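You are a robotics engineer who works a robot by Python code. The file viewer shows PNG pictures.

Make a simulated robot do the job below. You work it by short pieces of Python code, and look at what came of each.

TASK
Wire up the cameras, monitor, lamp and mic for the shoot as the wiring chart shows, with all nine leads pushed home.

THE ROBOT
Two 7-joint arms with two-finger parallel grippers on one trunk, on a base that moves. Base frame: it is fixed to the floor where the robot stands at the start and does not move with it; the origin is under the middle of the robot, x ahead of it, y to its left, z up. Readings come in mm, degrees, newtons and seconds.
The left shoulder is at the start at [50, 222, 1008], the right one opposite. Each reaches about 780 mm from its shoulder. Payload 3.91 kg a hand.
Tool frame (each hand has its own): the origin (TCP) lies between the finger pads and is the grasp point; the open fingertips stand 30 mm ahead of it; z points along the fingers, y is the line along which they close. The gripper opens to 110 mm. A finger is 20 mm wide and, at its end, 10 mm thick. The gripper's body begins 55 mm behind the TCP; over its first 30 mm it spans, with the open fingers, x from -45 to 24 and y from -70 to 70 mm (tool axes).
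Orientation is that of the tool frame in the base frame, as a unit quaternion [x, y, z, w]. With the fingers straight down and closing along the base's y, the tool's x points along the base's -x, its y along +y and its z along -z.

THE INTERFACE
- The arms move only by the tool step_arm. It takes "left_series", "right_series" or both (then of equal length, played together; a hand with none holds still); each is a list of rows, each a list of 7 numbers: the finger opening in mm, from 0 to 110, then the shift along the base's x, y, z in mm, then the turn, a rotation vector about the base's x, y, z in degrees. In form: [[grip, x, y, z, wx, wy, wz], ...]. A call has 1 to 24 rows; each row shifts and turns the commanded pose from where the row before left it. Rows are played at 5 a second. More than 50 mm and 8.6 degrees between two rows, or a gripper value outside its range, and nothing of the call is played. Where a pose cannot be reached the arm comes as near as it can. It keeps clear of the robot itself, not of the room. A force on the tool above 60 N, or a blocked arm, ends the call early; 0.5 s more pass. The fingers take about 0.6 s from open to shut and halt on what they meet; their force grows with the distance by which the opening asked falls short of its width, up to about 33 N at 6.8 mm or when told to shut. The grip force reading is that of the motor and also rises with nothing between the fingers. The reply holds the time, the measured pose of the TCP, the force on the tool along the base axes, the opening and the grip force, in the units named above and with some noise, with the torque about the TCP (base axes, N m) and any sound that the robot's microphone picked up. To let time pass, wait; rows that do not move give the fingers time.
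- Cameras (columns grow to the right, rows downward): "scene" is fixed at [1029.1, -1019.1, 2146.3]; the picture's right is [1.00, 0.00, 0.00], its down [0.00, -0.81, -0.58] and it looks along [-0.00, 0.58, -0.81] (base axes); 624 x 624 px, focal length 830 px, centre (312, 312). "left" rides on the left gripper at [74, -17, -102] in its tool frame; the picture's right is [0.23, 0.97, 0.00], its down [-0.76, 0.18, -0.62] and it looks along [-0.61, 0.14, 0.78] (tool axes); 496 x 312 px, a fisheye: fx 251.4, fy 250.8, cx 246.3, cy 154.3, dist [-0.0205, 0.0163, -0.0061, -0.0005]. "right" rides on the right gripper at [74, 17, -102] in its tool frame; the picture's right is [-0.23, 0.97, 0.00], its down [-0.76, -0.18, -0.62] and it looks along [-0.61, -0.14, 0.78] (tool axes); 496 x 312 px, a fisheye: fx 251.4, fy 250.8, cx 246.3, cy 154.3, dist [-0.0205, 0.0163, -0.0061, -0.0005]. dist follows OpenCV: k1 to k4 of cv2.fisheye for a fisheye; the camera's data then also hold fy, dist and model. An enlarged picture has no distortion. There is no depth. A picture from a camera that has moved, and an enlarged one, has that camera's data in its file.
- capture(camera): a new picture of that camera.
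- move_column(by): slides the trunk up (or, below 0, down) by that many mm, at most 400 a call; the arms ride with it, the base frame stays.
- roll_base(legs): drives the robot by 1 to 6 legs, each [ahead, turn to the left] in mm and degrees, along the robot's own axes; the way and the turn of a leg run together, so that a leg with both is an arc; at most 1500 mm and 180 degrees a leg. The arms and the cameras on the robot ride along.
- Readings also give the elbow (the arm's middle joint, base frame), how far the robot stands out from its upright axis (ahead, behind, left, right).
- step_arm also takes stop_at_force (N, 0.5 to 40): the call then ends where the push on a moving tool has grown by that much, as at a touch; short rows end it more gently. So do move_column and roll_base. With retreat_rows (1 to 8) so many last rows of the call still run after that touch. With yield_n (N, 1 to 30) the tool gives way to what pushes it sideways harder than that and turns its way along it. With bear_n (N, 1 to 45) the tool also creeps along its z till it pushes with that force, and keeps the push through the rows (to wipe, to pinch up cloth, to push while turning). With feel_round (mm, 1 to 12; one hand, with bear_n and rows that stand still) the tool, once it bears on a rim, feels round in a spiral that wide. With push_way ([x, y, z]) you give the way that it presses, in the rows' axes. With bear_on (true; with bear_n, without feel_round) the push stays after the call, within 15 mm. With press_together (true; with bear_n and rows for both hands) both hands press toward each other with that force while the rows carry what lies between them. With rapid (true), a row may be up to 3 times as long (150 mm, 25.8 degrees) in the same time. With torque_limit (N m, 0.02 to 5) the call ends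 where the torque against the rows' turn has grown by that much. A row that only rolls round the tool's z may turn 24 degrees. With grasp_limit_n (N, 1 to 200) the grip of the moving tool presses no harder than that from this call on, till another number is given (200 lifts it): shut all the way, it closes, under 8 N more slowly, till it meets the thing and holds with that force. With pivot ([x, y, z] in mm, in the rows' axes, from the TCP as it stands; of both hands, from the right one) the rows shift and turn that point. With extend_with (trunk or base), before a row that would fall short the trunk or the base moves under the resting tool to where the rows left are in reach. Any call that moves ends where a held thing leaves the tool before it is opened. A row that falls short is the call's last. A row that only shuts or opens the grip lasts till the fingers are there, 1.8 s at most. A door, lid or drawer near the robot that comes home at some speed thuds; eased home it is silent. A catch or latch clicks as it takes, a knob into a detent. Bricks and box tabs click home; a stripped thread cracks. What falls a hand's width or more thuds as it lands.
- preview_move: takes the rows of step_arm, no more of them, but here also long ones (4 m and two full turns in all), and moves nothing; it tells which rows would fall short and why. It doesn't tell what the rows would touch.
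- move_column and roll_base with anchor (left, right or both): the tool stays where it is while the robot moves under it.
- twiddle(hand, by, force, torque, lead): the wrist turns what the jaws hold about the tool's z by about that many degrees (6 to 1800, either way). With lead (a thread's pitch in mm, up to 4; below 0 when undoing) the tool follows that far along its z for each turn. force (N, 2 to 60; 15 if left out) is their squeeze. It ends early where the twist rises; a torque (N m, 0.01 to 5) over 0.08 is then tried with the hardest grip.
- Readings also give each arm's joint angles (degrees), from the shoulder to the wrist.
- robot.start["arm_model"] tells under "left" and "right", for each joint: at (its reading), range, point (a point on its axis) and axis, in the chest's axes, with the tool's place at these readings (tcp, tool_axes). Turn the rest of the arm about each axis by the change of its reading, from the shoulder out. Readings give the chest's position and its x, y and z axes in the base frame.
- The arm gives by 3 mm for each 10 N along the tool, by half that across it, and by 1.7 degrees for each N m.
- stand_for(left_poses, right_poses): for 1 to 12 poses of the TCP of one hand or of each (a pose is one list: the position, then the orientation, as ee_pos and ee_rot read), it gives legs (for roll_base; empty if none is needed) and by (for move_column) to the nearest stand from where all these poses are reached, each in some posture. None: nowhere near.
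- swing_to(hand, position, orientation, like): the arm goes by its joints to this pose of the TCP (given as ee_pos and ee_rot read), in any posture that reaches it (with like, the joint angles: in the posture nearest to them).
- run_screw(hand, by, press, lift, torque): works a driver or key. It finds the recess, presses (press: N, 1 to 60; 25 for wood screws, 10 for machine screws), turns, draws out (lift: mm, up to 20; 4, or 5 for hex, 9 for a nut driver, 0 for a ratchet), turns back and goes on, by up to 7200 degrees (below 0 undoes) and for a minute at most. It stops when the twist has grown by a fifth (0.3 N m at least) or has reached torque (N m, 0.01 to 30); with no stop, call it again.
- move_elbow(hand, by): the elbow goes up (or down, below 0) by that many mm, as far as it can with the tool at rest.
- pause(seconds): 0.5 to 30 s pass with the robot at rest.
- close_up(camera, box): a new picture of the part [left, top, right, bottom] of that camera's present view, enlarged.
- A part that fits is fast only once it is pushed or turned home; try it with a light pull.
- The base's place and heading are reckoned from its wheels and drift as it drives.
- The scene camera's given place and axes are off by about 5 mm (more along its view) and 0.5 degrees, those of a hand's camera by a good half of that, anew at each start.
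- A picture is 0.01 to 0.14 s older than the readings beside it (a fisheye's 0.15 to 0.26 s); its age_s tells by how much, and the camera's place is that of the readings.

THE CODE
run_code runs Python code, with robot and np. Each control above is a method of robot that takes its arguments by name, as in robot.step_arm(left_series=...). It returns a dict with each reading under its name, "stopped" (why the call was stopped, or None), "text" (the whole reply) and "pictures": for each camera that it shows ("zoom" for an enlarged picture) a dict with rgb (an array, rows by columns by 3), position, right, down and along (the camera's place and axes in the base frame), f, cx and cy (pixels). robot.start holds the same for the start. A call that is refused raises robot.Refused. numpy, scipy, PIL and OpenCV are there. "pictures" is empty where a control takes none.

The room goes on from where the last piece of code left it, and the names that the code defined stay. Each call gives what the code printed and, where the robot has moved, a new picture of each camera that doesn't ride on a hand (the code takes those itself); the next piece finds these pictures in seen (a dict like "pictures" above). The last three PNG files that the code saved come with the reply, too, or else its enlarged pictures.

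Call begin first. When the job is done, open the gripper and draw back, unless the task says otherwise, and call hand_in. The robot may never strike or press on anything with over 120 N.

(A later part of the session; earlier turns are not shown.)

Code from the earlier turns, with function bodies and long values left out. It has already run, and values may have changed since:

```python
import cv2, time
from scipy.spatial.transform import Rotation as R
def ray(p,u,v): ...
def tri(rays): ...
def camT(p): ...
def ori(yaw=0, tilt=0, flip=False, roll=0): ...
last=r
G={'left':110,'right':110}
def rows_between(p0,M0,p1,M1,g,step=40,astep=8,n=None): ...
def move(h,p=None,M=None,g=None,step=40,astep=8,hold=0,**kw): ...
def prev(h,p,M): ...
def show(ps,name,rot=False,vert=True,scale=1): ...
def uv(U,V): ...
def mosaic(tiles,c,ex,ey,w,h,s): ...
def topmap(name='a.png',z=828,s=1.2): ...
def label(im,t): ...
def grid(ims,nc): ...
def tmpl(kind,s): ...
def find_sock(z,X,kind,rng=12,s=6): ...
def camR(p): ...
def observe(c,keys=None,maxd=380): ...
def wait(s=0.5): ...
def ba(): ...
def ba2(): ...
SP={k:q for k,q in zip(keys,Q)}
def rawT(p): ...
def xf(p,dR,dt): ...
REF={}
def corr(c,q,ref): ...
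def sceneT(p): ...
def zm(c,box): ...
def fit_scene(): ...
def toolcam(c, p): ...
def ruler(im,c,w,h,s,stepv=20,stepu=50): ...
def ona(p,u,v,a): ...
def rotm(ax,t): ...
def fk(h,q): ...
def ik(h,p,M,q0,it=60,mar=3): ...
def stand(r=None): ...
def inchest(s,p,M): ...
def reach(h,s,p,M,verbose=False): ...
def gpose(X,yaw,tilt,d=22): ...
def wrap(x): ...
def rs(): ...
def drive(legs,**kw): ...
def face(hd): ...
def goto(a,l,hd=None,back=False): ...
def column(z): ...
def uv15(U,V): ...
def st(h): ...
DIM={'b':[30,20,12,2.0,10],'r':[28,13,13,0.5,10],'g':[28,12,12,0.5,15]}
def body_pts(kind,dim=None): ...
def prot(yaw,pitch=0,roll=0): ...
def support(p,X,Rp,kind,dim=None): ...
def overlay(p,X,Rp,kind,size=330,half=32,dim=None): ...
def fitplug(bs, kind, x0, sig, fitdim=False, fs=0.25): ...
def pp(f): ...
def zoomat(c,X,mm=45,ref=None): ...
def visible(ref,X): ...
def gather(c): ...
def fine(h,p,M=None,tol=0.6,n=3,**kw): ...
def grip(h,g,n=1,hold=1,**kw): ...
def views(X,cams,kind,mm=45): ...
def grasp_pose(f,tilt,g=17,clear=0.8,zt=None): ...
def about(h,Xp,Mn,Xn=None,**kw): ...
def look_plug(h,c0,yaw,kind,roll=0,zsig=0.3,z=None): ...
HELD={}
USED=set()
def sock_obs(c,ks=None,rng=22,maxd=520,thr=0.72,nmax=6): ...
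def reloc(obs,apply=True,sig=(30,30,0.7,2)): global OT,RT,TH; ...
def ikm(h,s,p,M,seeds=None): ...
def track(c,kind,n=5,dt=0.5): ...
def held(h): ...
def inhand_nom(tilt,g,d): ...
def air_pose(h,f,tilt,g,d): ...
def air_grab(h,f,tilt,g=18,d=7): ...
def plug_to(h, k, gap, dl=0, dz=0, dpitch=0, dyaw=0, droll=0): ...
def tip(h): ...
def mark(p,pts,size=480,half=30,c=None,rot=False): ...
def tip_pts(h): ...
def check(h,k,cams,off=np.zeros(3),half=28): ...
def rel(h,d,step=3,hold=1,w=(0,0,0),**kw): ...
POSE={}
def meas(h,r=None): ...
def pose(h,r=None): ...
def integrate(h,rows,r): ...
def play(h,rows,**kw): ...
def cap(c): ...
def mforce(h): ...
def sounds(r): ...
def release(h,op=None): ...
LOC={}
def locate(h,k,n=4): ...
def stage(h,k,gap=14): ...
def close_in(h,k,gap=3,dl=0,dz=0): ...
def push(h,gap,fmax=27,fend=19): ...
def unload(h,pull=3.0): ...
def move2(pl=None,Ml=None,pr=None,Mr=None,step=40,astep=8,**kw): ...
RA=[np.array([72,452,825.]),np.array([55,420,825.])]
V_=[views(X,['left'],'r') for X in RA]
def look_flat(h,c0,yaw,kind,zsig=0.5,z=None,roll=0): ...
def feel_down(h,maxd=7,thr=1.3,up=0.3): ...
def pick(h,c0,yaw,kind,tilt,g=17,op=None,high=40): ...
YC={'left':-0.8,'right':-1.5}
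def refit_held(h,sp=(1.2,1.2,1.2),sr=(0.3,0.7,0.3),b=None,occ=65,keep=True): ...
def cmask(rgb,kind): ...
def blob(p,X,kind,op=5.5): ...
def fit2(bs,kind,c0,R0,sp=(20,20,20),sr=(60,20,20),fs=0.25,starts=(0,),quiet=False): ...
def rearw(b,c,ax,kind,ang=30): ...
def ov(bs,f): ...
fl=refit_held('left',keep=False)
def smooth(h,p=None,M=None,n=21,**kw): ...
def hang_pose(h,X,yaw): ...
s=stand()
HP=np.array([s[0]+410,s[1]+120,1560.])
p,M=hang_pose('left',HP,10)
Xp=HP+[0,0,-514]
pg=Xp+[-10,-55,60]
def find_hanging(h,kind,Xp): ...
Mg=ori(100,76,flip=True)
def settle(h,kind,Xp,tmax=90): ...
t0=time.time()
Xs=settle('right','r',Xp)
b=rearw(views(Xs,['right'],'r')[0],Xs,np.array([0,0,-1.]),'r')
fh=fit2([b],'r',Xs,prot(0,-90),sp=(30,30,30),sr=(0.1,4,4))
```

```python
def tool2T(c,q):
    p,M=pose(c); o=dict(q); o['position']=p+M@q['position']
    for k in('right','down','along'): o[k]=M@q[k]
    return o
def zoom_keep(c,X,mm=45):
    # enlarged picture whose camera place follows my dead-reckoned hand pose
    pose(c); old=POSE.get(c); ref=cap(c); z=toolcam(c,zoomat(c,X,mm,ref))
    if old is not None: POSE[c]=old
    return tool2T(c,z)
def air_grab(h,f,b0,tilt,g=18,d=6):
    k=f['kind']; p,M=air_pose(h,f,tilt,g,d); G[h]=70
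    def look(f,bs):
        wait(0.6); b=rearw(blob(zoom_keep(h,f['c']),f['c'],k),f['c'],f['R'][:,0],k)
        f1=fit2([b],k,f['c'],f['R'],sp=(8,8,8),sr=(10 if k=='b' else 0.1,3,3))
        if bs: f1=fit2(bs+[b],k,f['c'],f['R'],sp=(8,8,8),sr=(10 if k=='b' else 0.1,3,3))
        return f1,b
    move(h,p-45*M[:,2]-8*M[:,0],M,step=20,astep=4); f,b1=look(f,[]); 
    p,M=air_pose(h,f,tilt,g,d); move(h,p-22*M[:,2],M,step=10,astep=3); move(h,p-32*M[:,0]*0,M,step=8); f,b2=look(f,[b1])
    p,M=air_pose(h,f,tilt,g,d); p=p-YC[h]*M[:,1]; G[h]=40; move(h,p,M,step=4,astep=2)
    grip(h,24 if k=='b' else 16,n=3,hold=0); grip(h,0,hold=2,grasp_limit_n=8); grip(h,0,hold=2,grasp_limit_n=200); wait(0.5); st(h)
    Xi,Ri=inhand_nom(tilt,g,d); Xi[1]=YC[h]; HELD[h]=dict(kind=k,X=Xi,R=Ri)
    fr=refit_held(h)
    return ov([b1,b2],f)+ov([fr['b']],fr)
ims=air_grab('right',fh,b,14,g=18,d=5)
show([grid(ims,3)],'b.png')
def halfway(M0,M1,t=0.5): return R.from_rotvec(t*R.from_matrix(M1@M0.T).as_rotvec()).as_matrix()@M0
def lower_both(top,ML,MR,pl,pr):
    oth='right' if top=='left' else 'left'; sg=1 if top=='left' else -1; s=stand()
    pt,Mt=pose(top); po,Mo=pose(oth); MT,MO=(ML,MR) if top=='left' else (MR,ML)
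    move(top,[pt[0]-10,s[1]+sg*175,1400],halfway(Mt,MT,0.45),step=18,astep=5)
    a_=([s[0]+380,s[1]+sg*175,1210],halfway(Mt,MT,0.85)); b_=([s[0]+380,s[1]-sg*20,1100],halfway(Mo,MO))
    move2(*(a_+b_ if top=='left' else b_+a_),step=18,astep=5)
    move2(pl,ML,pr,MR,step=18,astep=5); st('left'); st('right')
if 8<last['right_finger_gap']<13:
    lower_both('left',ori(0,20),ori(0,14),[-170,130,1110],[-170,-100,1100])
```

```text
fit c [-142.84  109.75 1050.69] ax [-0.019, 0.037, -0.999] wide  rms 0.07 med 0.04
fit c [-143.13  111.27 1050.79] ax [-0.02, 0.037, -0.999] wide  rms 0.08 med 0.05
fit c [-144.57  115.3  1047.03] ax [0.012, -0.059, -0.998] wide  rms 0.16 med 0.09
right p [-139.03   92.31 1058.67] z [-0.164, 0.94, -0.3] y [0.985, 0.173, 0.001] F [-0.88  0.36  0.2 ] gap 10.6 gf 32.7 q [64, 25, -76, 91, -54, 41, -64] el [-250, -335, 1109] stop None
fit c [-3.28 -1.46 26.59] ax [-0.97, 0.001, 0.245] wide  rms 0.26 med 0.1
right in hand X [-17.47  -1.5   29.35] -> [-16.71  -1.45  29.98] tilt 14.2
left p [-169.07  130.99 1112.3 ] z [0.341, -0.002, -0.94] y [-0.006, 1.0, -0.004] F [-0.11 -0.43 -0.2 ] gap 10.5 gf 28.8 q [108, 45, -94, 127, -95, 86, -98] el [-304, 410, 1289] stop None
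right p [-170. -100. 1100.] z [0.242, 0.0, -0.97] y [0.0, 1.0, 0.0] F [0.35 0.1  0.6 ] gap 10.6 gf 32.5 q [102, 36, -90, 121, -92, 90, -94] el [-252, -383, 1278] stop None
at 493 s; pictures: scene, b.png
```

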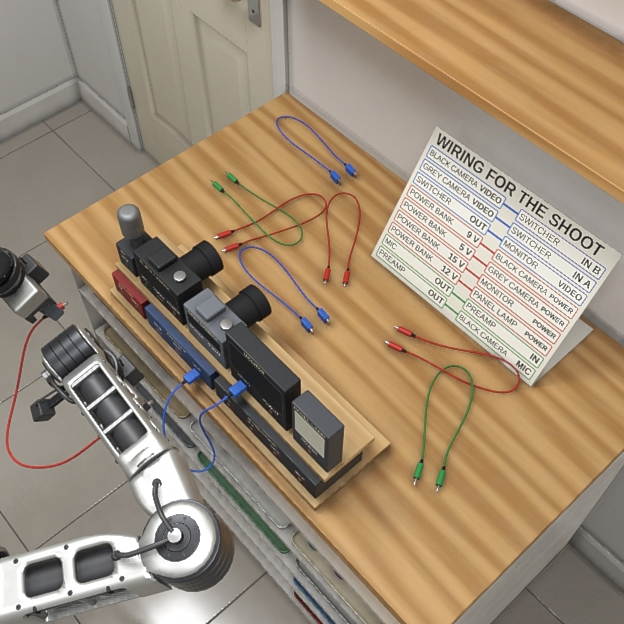

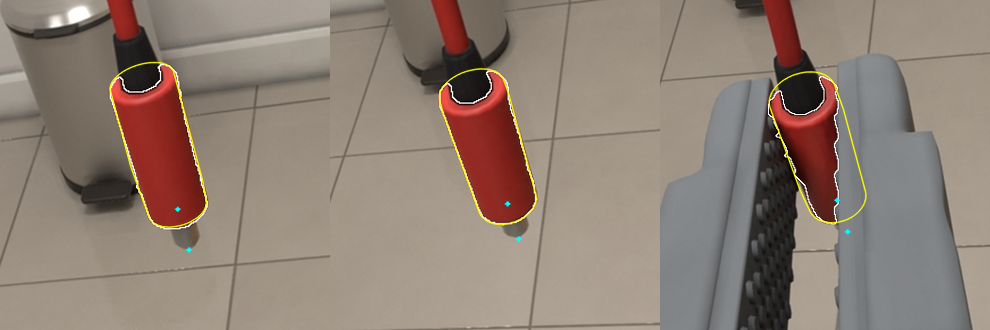

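```python
drive([[30,0]]); column(1140)
move2([-120,120,960],ori(-35,20),[-130,-110,960],ori(0,14),step=20,astep=5); wait(1)
ob=sock_obs('right',rng=20,nmax=7,maxd=400); reloc(ob); print(rs())
L=cap('left'); Rr=cap('right'); show([L,Rr],'a.png',rot=True,scale=2)
```

```text
drive None [-526.24   -9.47    1.07] [415.0, 293.0, 477.0, 436.0]
column None 1138.3 [-382.0, 101.0]
[('INA', 0.94, [3.3, -2.4]), ('INB', 0.94, [2.6, -2.3]), ('9V', 0.99, [0.3, -2.5]), ('15V', 0.99, [-0.9, -2.6])]
reloc [-2.4   0.94 -0.45 -0.03] maxres 0.12
[-523.76  -10.78    1.1 ]
at 500 s; pictures: scene, a.png
```

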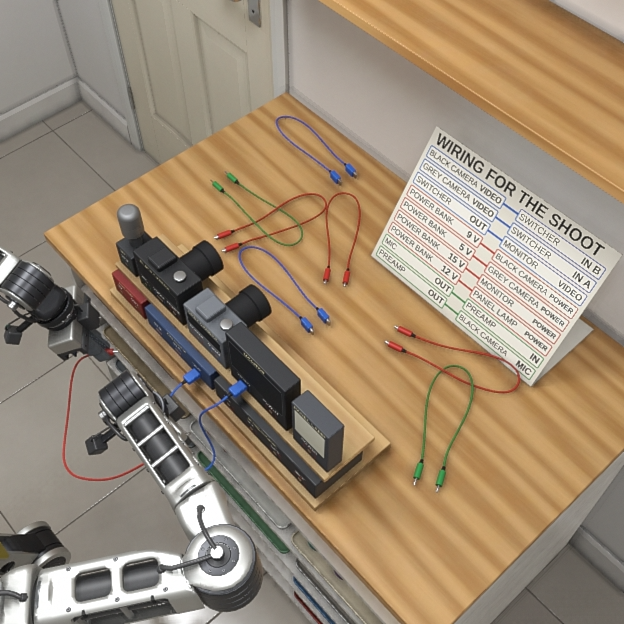

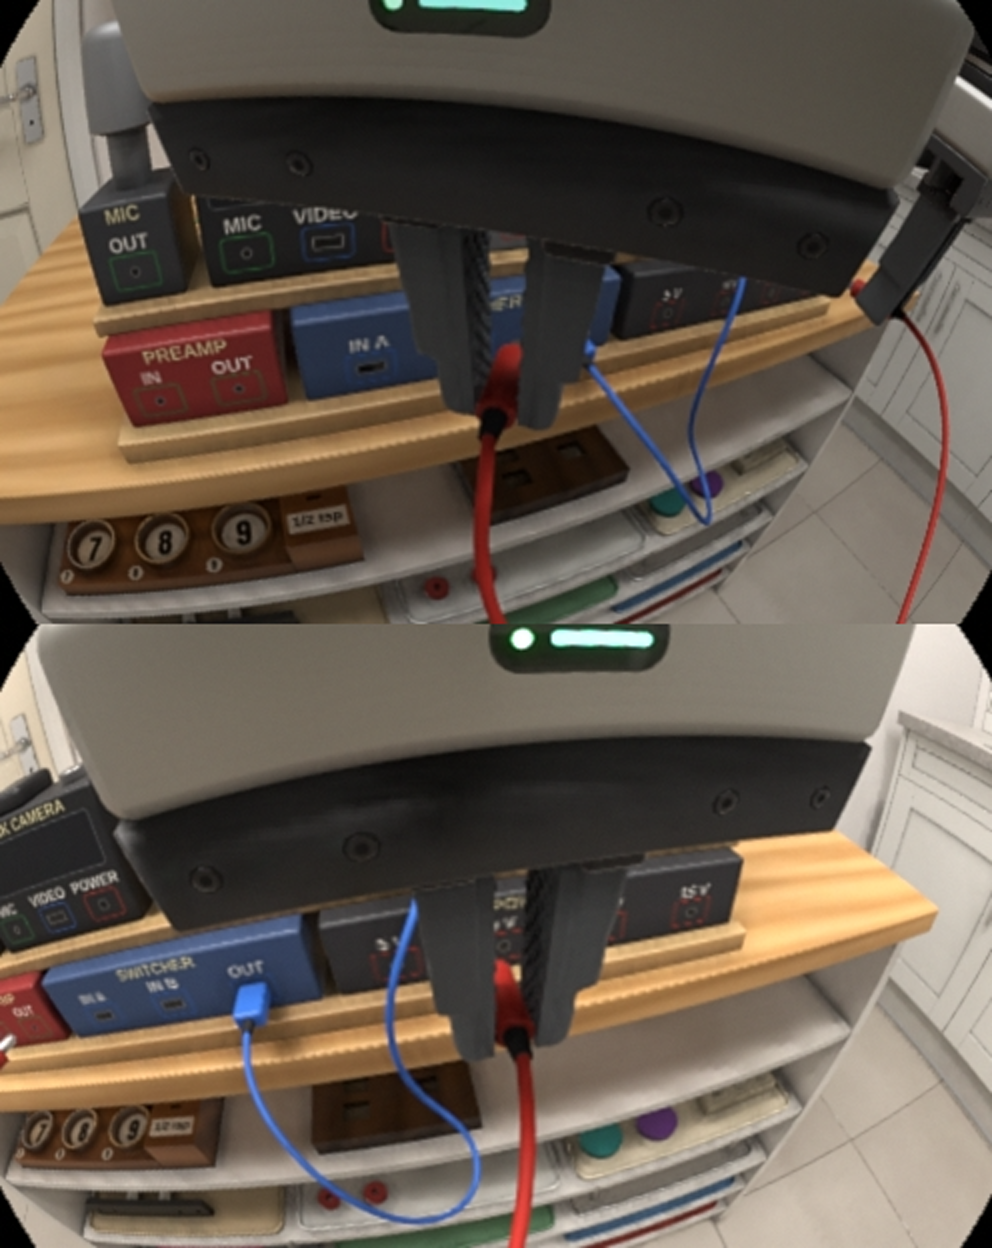

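```python
def poly(pts,n=12):
    pts=np.array(pts,float); return np.vstack([np.linspace(pts[i],pts[i+1],n,endpoint=False) for i in range(len(pts)-1)]+[pts[-1:]])
def curve(pa,A,pb,B):
    rb=[ray(pb,*u) for u in poly(B)]
    for u in A:
        ra=ray(pa,*u); X,e=min((tri([ra,r_]) for r_ in rb),key=lambda t:t[1][0]); print(np.round(X),round(e[0],1))
curve(L,[uv(*x) for x in[(741,283),(730,320),(715,355),(700,390),(693,420),(694,450),(702,480),(708,505)]],Rr,[uv(U,V-624) for U,V in[(414,898),(403,945),(392,1000),(391,1035),(402,1068),(440,1105),(467,1135),(477,1165),(468,1197)]])
X,Rp=held('right'); z=zoomat('left',X-10*Rp[:,0],45,L)
pts=[(X+t*Rp[:,0],(255,255,0)) for t in(10,0,-28,-38)]+[(pose('right')[0]+pose('right')[1]@[x,15,30],(0,255,255)) for x in(-10,10)]
show([mark(z,pts,size=700,half=40,c=X-12*Rp[:,0],rot=True)],'b.png')
```

```text
[-40. -83. 905.] 0.1
[-47. -74. 883.] 0.2
[-49. -68. 860.] 0.3
[-48. -67. 830.] 0.3
[-46. -77. 796.] 0.5
[-50. -91. 761.] 0.2
[-66. -97. 738.] 0.2
[-87. -88. 734.] 0.1
at 500 s; pictures: b.png
```

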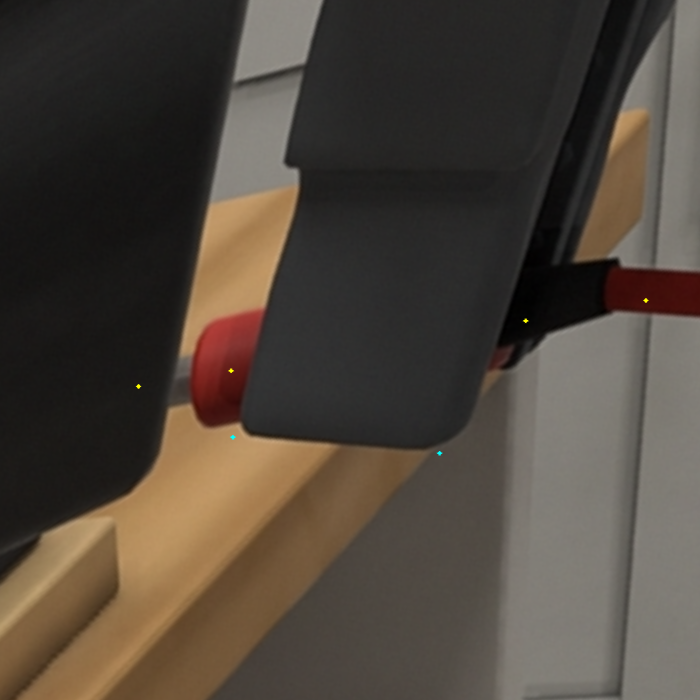

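```python
def pitch_held(h,deg,about=-5):
    H=HELD[h]; Rn=H['R']@prot(0,deg); c=H['X']+about*H['R'][:,0]; H['X']=c-about*Rn[:,0]; H['R']=Rn
    print('tilt now',round(np.degrees(np.arctan2(Rn[2,0],-Rn[0,0])),1),H['X'])
pitch_held('right',-3,about=-12)
move('left',[-120,160,950],ori(-35,20),step=20)
def via(h,k,pts,step=8,force=4):
    for gap,dl,dz in pts:
        p,M=plug_to(h,k,gap,dl=dl,dz=dz); r=move(h,p,M,step=step,astep=4,**({'stop_at_force':force} if gap<50 else {}))
        if r['stopped']: st(h); return False
    return True
ok=via('right','5V',[(90,38,50)],step=20) and via('right','5V',[(45,38,15),(14,38,2),(14,4,0)])
wait(0.6); st('right')
Sx=locate('right','5V')
ims=check('right','5V',['right','left'],off=Sx-SP['5V'],half=30); show([grid(ims,2)],'b.png'); show([REF['left'],REF['right']],'a.png',rot=True,scale=1.5)
```

```text
tilt now 17.2 [-16.54  -1.45  30.58]
right p [-42.53 -67.76 880.44] z [0.295, -0.0, -0.955] y [0.001, 1.0, 0.0] F [ 0.23 -0.2  -0.4 ] gap 10.6 gf 32.5 q [87, 25, -101, 98, -112, 74, -101] el [-190, -336, 1121] stop None
[('9V', 0.96, [1.0, 1.1]), ('INB', 0.86, [0.4, 1.0])]
reloc [0.42 0.71 0.75 0.01] maxres 0.01
tip - socket [-14.58   3.6    1.29]
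at 510 s; pictures: scene, b.png, a.png
```

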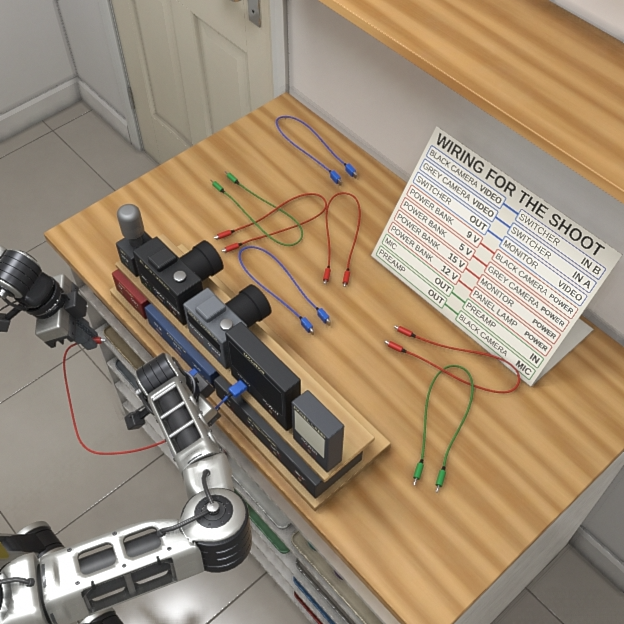

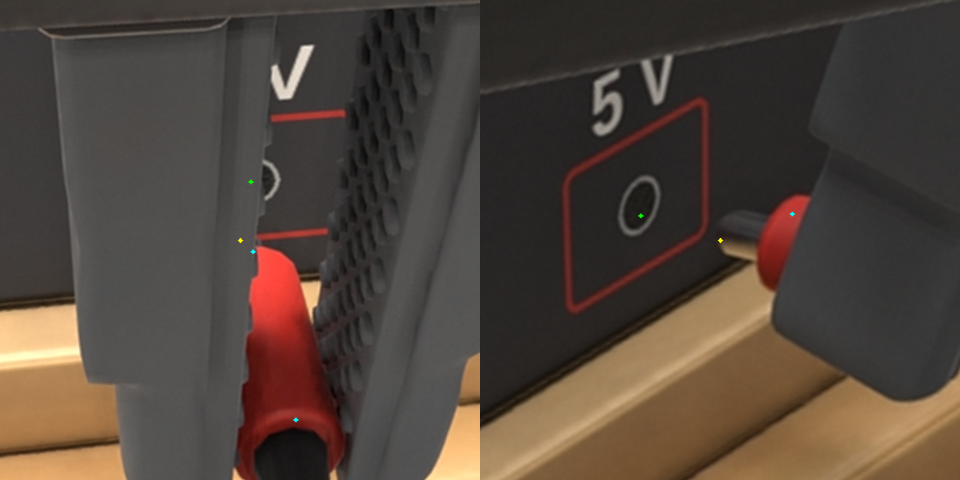

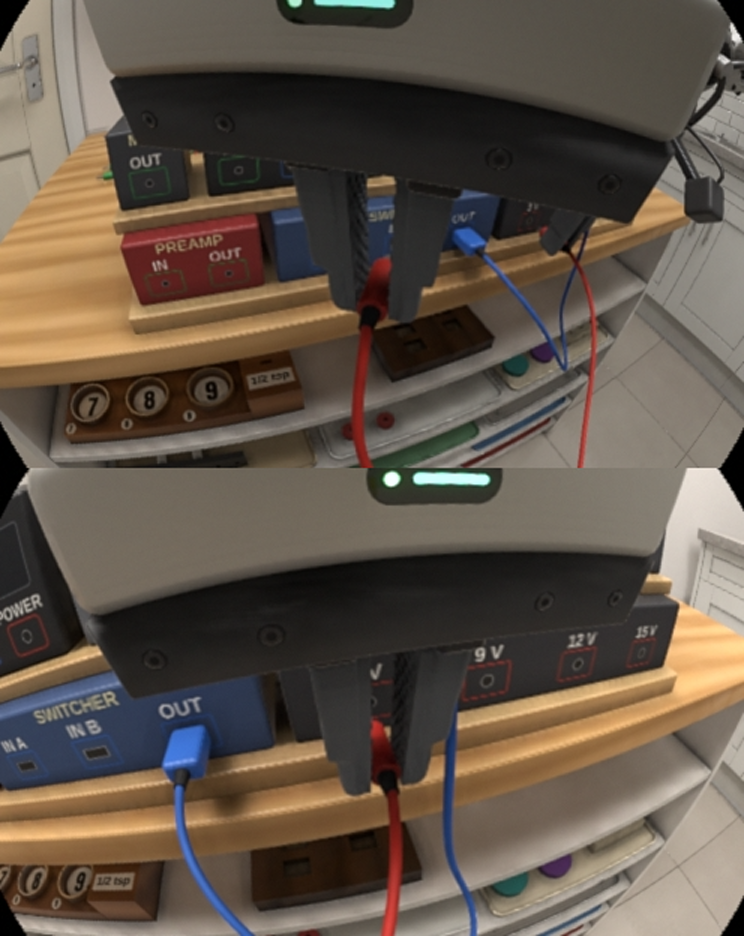

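```python
def finish(h,k,gap=3,dl=0,dz=0,back=True):
    Sx=LOC[k]; t=tip(h); rel(h,Sx+[-gap,dl,dz]-t,step=3,hold=1,stop_at_force=4)
    res=push(h,gap)
    if res=='home':
        unload(h); release(h); USED.add(k)
    return res
res=finish('right','5V',dl=-0.3)
wait(); ims=[]
for c in('right','left'):
    ref=cap(c); ims.append(zoomat(c,SP['5V']+[-15,0,10],55,ref)['rgb'][::-1,::-1])
show([grid(ims,2)],'b.png')
```

```text
home -1.4:0,0,-0 -0.0:-0,-0,0 1.2:-1,-0,0 2.4:-2,-1,0 3.6:-3,-1,0 4.8:-4,-0,0 5.7:-6,-1,3 7.0:-7,-1,1 7.9:-9,-1,1 9.4:-9,-1,2 11.2:-8,-1,1*heard: snap 11.9:-10,-2,1 12.2:-13,-2,2 13.0:-14,-2,2 13.3:-17,-2,2 13.7:-20,-3,3 lat [-0.19  0.4 ]
unload [ 2.18  1.42 -1.79] after 4
released [-0.47  0.53 -0.7 ] []
at 532 s; pictures: scene, b.png
```

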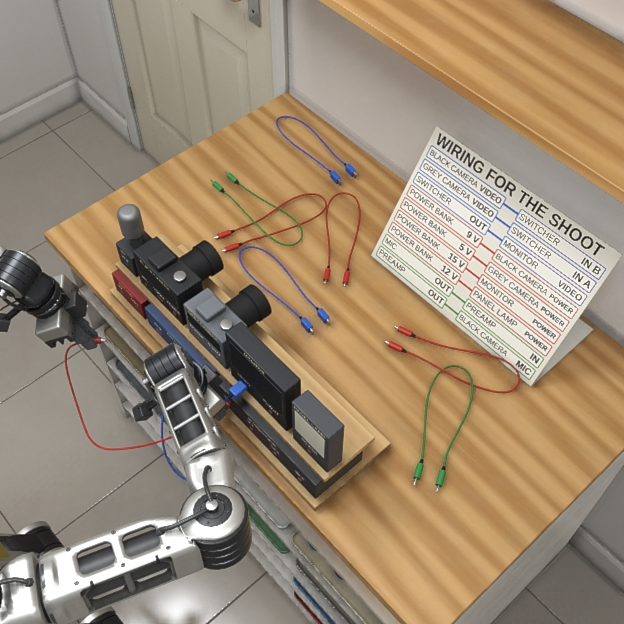

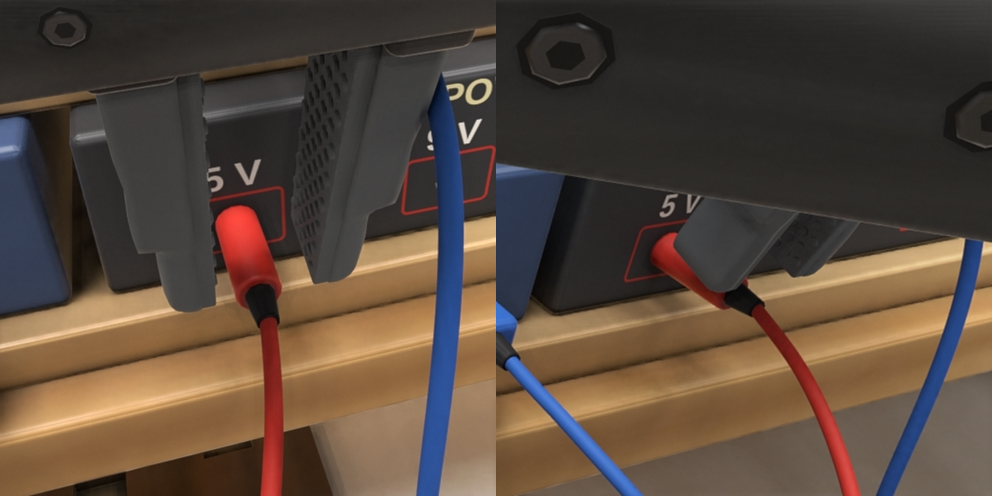

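```python
rel('right',[-8,14,18],step=8,hold=0,stop_at_force=4); rel('right',[-40,0,55],step=15,hold=0); move('right',[-90,-140,1000],ori(45,28),g=110,step=25); st('right')
def stage(h,k,gap=14,side=7,pre=True):
    sg=1 if h=='left' else -1
    if HELD[h]['kind']=='b': side=3.5
    if pre: p,M=plug_to(h,k,60,dl=-side*sg,dz=25); move(h,p,M,step=20,astep=5)
    via(h,k,[(gap,-side*sg,0)]); wait(0.6); st(h)
    return locate(h,k)
Sx=stage('left','gPOW')
ims=check('left','gPOW',['left','right','scene'],off=Sx-SP['gPOW'],half=30); show([grid(ims,3)],'b.png')
```

```text
right p [ -90. -140. 1000.] z [0.332, 0.332, -0.883] y [-0.707, 0.707, 0.0] F [ 0.16 -0.27  0.  ] gap 109.9 gf 0.0 q [96, 55, -91, 122, -97, 66, -155] el [-282, -458, 1159] stop None
left p [-18.82  31.62 949.65] z [0.344, 0.0, -0.939] y [-0.001, 1.0, -0.0] F [ 0.29 -0.12  0.3 ] gap 10.5 gf 28.9 q [95, 20, -99, 93, -105, 77, -105] el [-194, 294, 1164] stop None
[('gPOW', 0.75, [-0.6, 2.0]), ('INB', 0.75, [-2.2, 4.0]), ('INA', 0.76, [-3.7, 4.0])]
reloc [ 3.79 -0.42 -0.44  0.07] maxres 0.22
target seen [-0.    0.26  0.13]
tip - socket [-17.89  -5.18  -0.78]
at 543 s; pictures: scene, b.png
```

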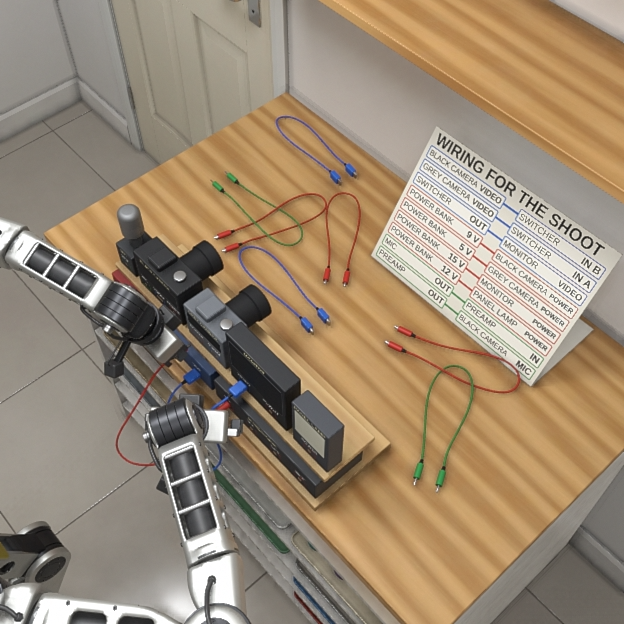

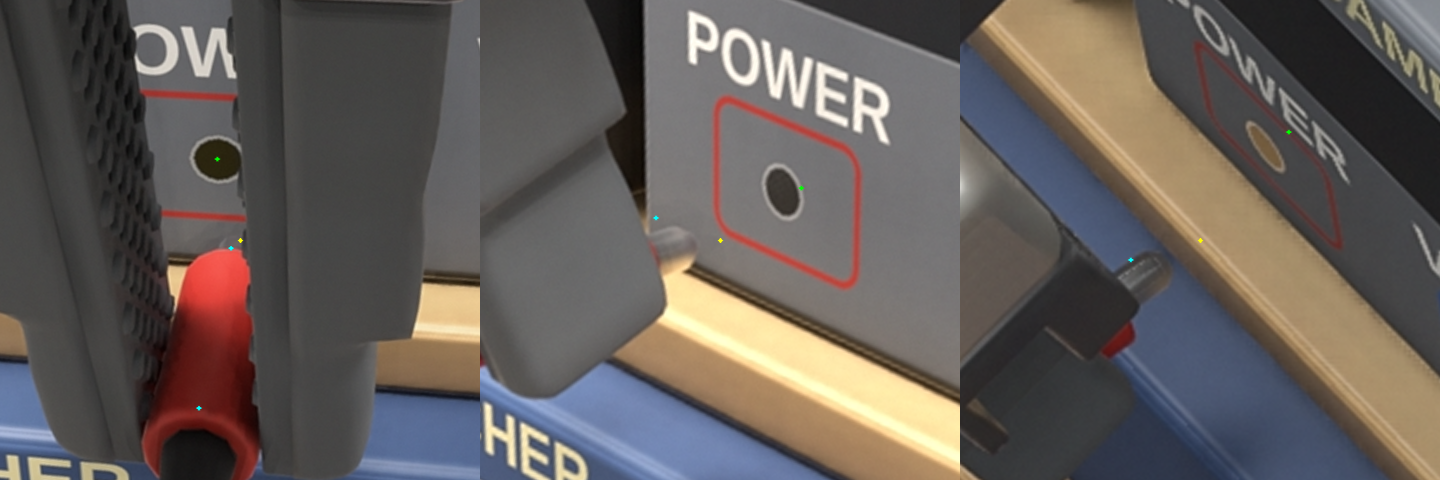

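```python
res=finish('left','gPOW')
if res=='home':
    rel('left',[-35,0,35],step=15,hold=0); move('left',[-130,170,1050],ori(-20,15),g=110,step=25)
wait(); ref=cap('right'); z=zoomat('right',SP['gPOW']+[-15,0,0],50,ref); ST=cap('scene'); zs=zoomat('scene',np.array([0,-20,890.]),110,ST)
show([z['rgb'][::-1,::-1],zs],'b.png',vert=False); show([cap('left'),ref],'a.png',rot=True,scale=1.5)
```

```text
home -1.5:-0,-0,0 0.0:0,0,0 1.6:0,0,-0 2.8:-1,1,0 3.8:-2,1,-0 5.0:-3,1,0 6.1:-5,1,0 7.0:-7,1,0 8.0:-9,1,0 9.0:-10,2,1 11.2:-8,1,0*heard: snap 12.4:-8,0,0 12.8:-11,1,0 13.3:-13,2,1 13.9:-15,3,1 14.2:-18,3,2 14.6:-21,4,2 lat [0.31 0.  ]
unload [ 2.8  -1.21 -0.74] after 5
released [ 0.61  0.4  -0.6 ] []
at 570 s; pictures: scene, b.png, a.png
```

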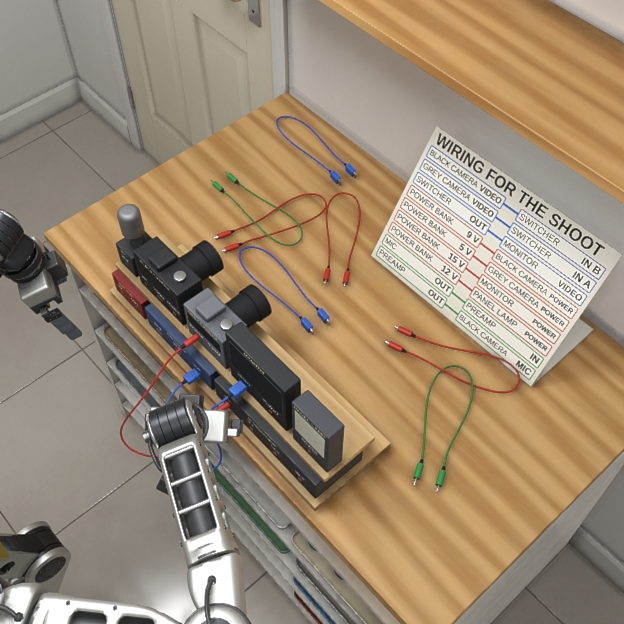

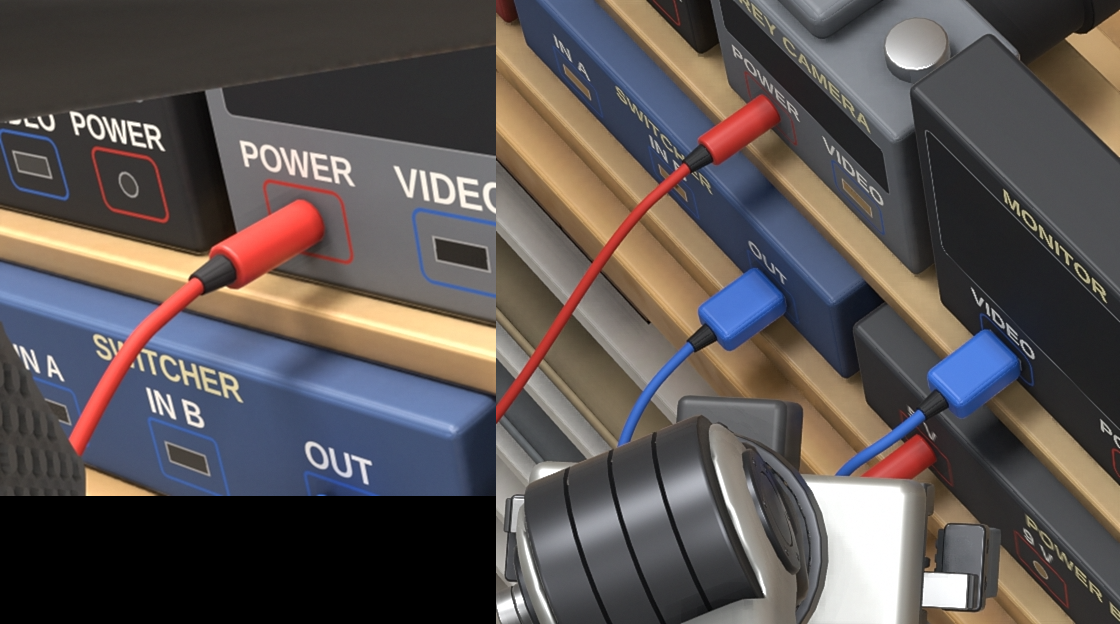

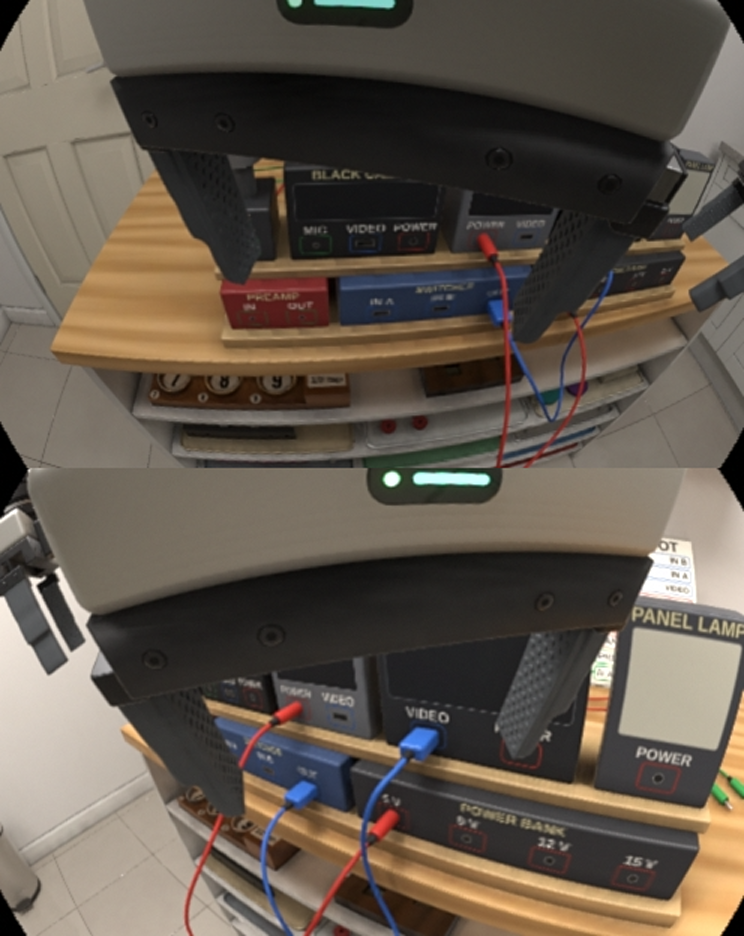

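```python
def relpose(ahead,left,z):
    s=stand(); return np.array([s[0],s[1],0])+rotm([0,0,1],np.radians(s[2]))@[ahead,left,z]
def home(z=None,ahead=350):
    s=stand(); z=z or s[3]-30
    move2(relpose(ahead,170,z),ori(s[2],10),relpose(ahead,-170,z),ori(s[2],10),step=30,astep=7)
home(1110); column(1210)
face(-30); drive([[130,0]])
s=stand(); print(s)
for a_,l_ in((277,-28),(237,-22)): reach('left',s+[61,-35,0,0],*gpose([a_,l_,828],87,0,27),True)
wait(); ST=cap('scene'); show([zm('scene',[0,330,294,624])],'b.png'); print(tri([ray(ST,122,437),ray(camT and ST,122,437)]) if 0 else '')
```

```text
column None 1209.3 [-451.0, 31.0]
drive None [-525.33  -10.62  -29.2 ] [386.0, 293.0, 498.0, 499.0]
drive None [-412.22  -76.78  -29.6 ] [386.0, 293.0, 498.0, 499.0]
[-413.41  -76.02  -29.62 1208.4 ]
left err 0.0 q [ 71.  51. -91.  67. -95.  71. -47.] elbow [  75.  154. 1141.]
left err 0.0 q [ 70.  58. -92.  81. -98.  70. -39.] elbow [  64.  185. 1147.]
at 577 s; pictures: scene, b.png
```

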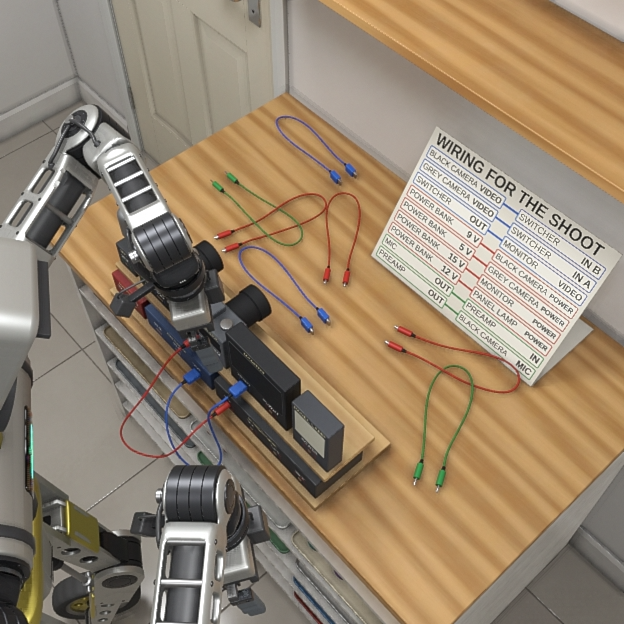

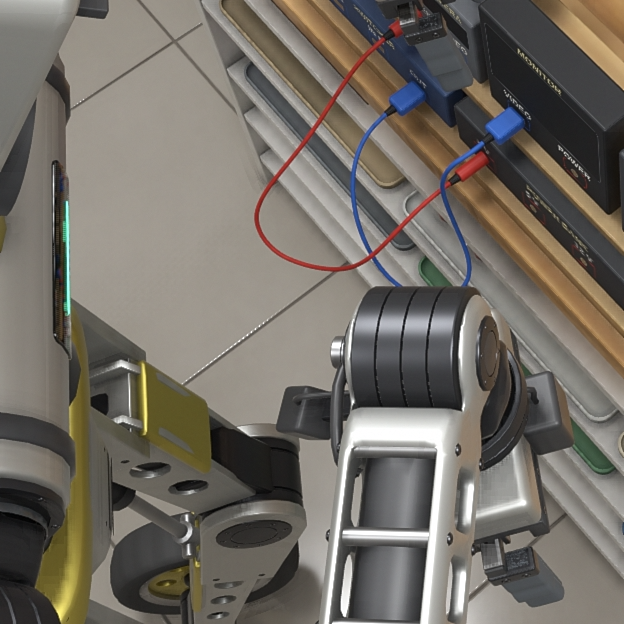

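```python
drive([[60,0]])
move('left',[150,-20,1150],ori(30,0)); move('left',[285,-30,1100],ori(87,0)); st('left')
move('left',[285,-45,1000],ori(87,0),step=20); wait(); st('left')
L=cap('left'); show([L],'a.png',rot=True,scale=2)
BM=[np.array([277,-28,828.]),np.array([237,-22,828.])]
ims=[]
for X in BM:
    f,im=look_flat('left',X,-93,'b',z=828.5,roll=90); ims.append(im); X[:]=f['c']; print(f['yaw'])
show([grid(ims,2)],'b.png')
```

```text
drive None [-360.56 -102.74  -29.7 ] [386.0, 293.0, 498.0, 499.0]
left p [ 285.3  -29.2 1100.7] z [0.01, 0.002, -1.0] y [-0.998, 0.055, -0.01] F [ 0.8  -0.29 -0.1 ] gap 109.9 gf 0.1 q [105, 52, -99, 69, -83, 96, -47] el [69, 161, 1257] stop None
left p [285.93 -44.26 998.3 ] z [-0.004, 0.005, -1.0] y [-0.998, 0.055, 0.004] F [ 0.15 -0.13  0.2 ] gap 109.9 gf 0.1 q [94, 51, -100, 68, -85, 84, -46] el [78, 153, 1217] stop None
fit c [279.8  -22.27 828.23] ax [-0.121, -0.993, -0.001] wide [-0.01, 0.0, 1.0] rms 0.17 med 0.12
-96.96537212884215
fit c [241.18 -17.43 828.43] ax [-0.119, -0.993, -0.0] wide [0.009, -0.001, 1.0] rms 0.46 med 0.08
-96.85309660015506
at 586 s; pictures: scene, a.png, b.png
```

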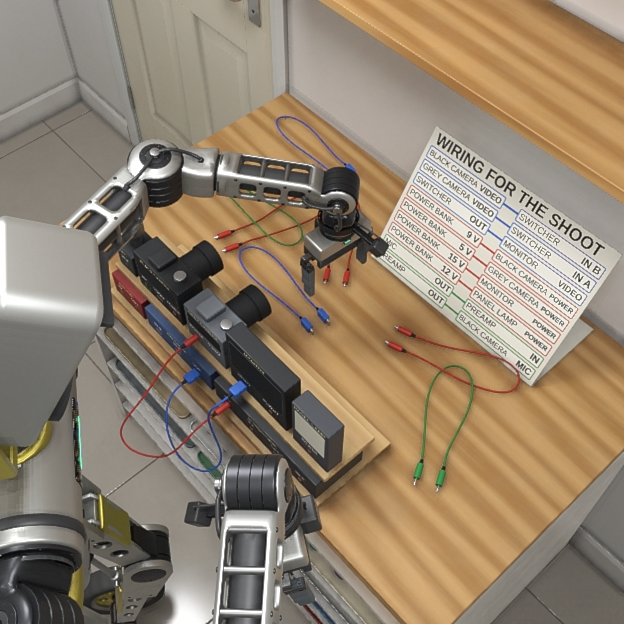

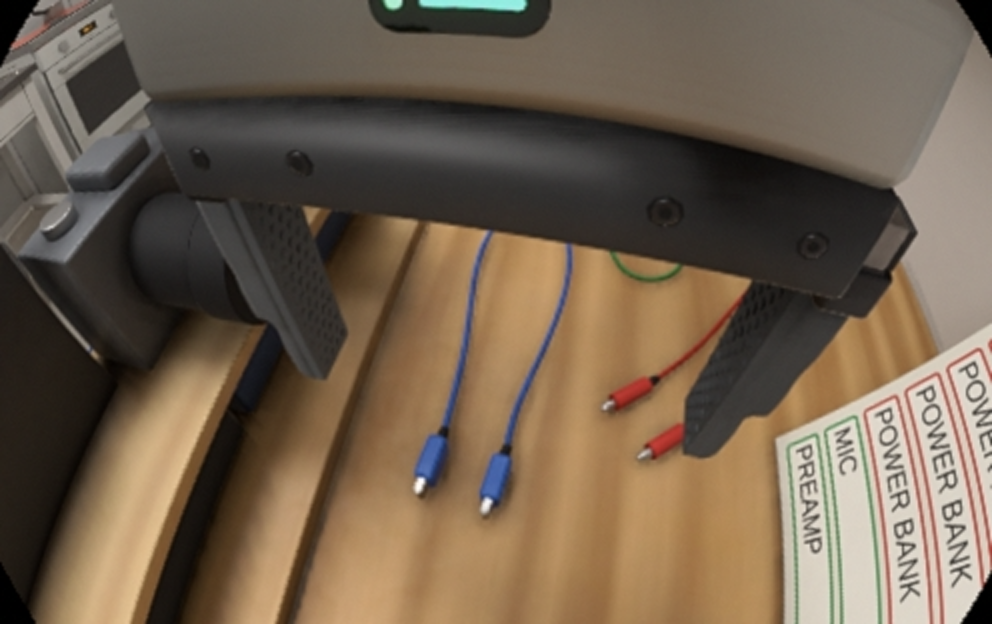

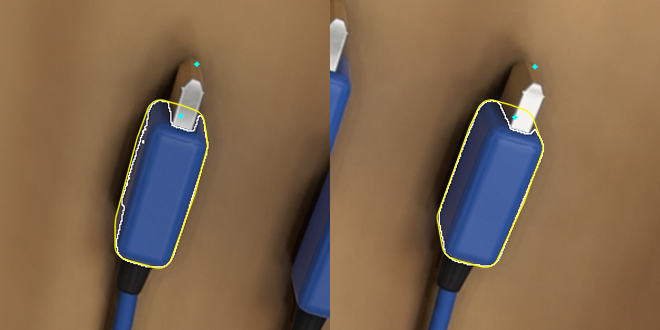

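```python
c=BM[0]; Mv=ori(83,0)
move('left',[c[0],c[1],895],Mv,g=50,step=15); st('left')
f,im=look_flat('left',c,-97,'b',z=828.5,roll=90); c=f['c']; Mv=ori(f['yaw']+180,0)
move('left',[c[0],c[1],875],Mv,g=28,step=8); r=move('left',[c[0],c[1],852.5],Mv,step=4,stop_at_force=3); st('left')
grip('left',0,hold=2,grasp_limit_n=10); grip('left',0,hold=2,grasp_limit_n=200); st('left')
p,M=pose('left'); HELD['left']=dict(kind='b',X=M.T@(f['X']-p),R=M.T@f['R'])
move('left',p+[0,0,60],step=10); smooth('left',[280,10,1100],n=14); st('left')
wait(); L=cap('left'); show([L],'a.png',rot=True,scale=1.5)
```

```text
left p [279.8  -22.27 895.  ] z [-0.0, 0.0, -1.0] y [-0.993, 0.122, -0.0] F [ 0.13  0.15 -0.1 ] gap 50.8 gf 0.0 q [82, 51, -102, 66, -87, 71, -52] el [74, 153, 1181] stop None
fit c [279.3  -23.36 828.01] ax [-0.112, -0.994, -0.001] wide [-0.002, -0.0, 1.0] rms 0.16 med 0.14
left p [279.3  -23.36 852.5 ] z [0.0, -0.0, -1.0] y [-0.994, 0.112, 0.0] F [-0.02  0.28  0.1 ] gap 28.2 gf 0.0 q [76, 48, -102, 62, -87, 66, -53] el [73, 145, 1161] stop None
left p [279.3  -23.36 852.5 ] z [0.0, -0.0, -1.0] y [-0.994, 0.112, 0.0] F [ 0.22 -0.05 -0.6 ] gap 10.9 gf 32.7 q [76, 48, -102, 62, -87, 66, -53] el [73, 145, 1161] stop None
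left p [ 280.   10. 1100.] z [0.0, -0.0, -1.0] y [-0.994, 0.112, 0.0] F [ 0.05 -0.71 -0.1 ] gap 10.9 gf 33.6 q [103, 58, -96, 72, -85, 97, -53] el [60, 193, 1249] stop None
at 600 s; pictures: scene, a.png
```

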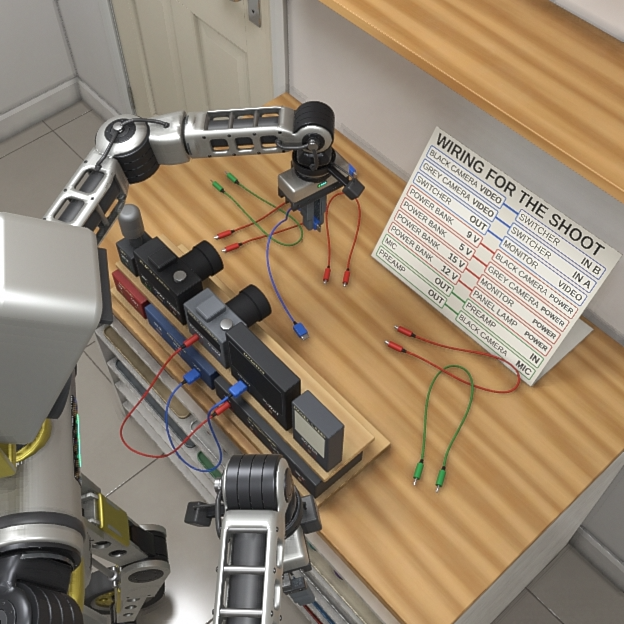

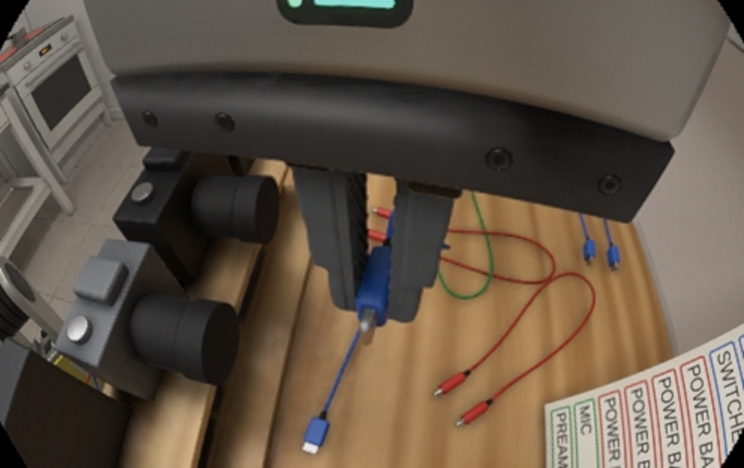

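```python
p0,M0=pose('left'); M1=ori(-10,100,flip=True)
def path_ok(h,wps):
    p0,M0=pose(h); rows=[]
    for p,M in wps: rows+=rows_between(p0,M0,p,M,G[h],step=90,astep=20); p0,M0=np.array(p,float),M
    t=robot.preview_move(**{h+'_series':rows})['text']; print(t); return t.startswith('every')
w=[([265,10,1360],halfway(M0,M1,0.55)),([230,10,1640],M1)]
if path_ok('left',w):
    for p,M in w: smooth('left',p,M,n=21); st('left')
    wait(2)
ST=cap('scene'); print(held('left')[0])
```

```text
every row is in reach
left p [ 265.   10. 1360.] z [0.699, -0.483, -0.527] y [-0.697, -0.626, -0.351] F [-0.84 -0.2   0.5 ] gap 10.9 gf 33.5 q [120, 75, -75, 96, -95, 77, -7] el [2, 269, 1264] stop None
left p [ 230.   10. 1640.] z [0.97, -0.171, 0.174] y [-0.174, -0.985, 0.0] F [-0.22  0.05  0.  ] gap 10.9 gf 33.1 q [139, 51, -72, 81, -136, 73, 35] el [15, 192, 1366] stop None
[ 246.98    5.41 1657.77]
at 611 s; pictures: scene
```

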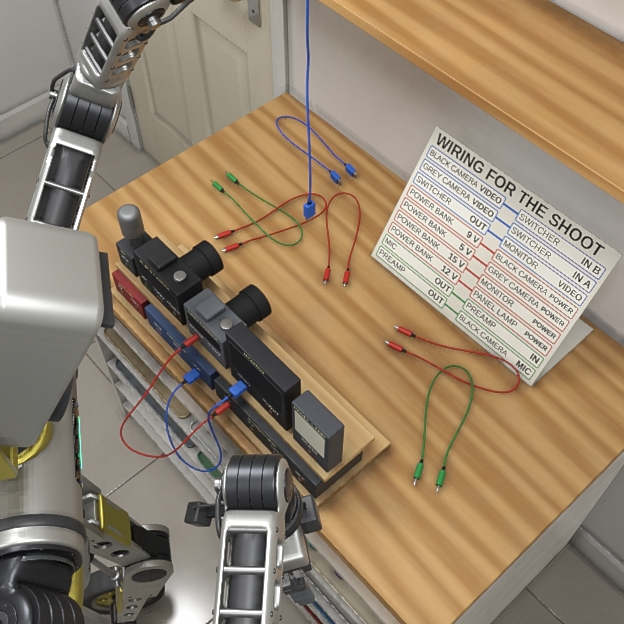

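```python
def top_to(h,X,M=None,n=21):
    _,M0=pose(h); M=M0 if M is None else M; return smooth(h,np.array(X,float)-M@HELD[h]['X'],M,n=n)
top_to('left',relpose(420,120,1655),ori(-30,100,flip=True)); st('left')
drive([[-225,0]]); face(0); s=stand(); print(s)
HP=relpose(410,120,1580); top_to('left',HP,ori(0,95,flip=True),n=14); st('left')
def watch(h,top,tilt,yaw=None,drop=512):
    sg=1 if h=='right' else -1; Xp=held(top)[0]+[0,0,-drop]; yaw=sg*100 if yaw is None else yaw
    Mg=ori(yaw,90-tilt,flip=True); u=np.array([np.cos(np.radians(yaw)),np.sin(np.radians(yaw)),0]); pg=Xp-62*u+[0,0,55]
    mid=Xp-150*u+[0,0,55]
    if path_ok(h,[(mid,Mg),(pg,Mg)]): move(h,mid,Mg,astep=7,g=110); move(h,pg,Mg,step=25); st(h)
    return Xp
Xp=watch('right','left',24); wait(4)
Xs=settle('right','b',Xp)
b=views(Xs,['right'],'b')[0]; fh=fit2([b],'b',Xs,prot(0,-90),sp=(30,30,30),sr=(200,4,4),starts=(-90,-45,0,45))
print('wide dir',np.degrees(np.arctan2(fh['R'][1,1],fh['R'][0,1]))%180)
show(ov([b],fh),'b.png'); show([REF['right']],'a.png',scale=1.5)
```

```text
left p [  41.56 -195.88 1636.9 ] z [0.852, -0.493, 0.176] y [-0.5, -0.866, -0.005] F [ 0.59  0.68 -0.9 ] gap 10.9 gf 33.2 q [143, 29, -68, 91, -130, 86, 55] el [-7, 96, 1430] stop None
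drive None [-555.8     4.11  -29.8 ] [427.0, 293.0, 421.0, 499.0]
drive None [-556.3    2.3   -0.1] [428.0, 293.0, 422.0, 499.0]
[-554.73    4.12   -0.25 1210.8 ]
left p [-166.97  121.57 1562.1 ] z [0.996, 0.005, 0.089] y [0.005, -1.0, 0.005] F [-0.24  0.34 -0.3 ] gap 10.9 gf 33.0 q [138, 34, -68, 107, -128, 94, 65] el [-337, 374, 1408] stop None
every row is in reach
right p [-134.7    60.32 1120.3 ] z [-0.159, 0.899, -0.408] y [0.984, 0.176, 0.004] F [ 0.12 -0.63  0.1 ] gap 109.9 gf 0.1 q [89, 32, -91, 97, -38, 41, -62] el [-242, -361, 1203] stop None
3 76.4; 25 0.0; 
fit c [-142.59  119.46 1063.61] ax [-0.002, -0.015, -1.0] wide [0.941, 0.339, -0.007] rms 0.07 med 0.03
wide dir 19.80115089404757
at 660 s; pictures: scene, b.png, a.png
```

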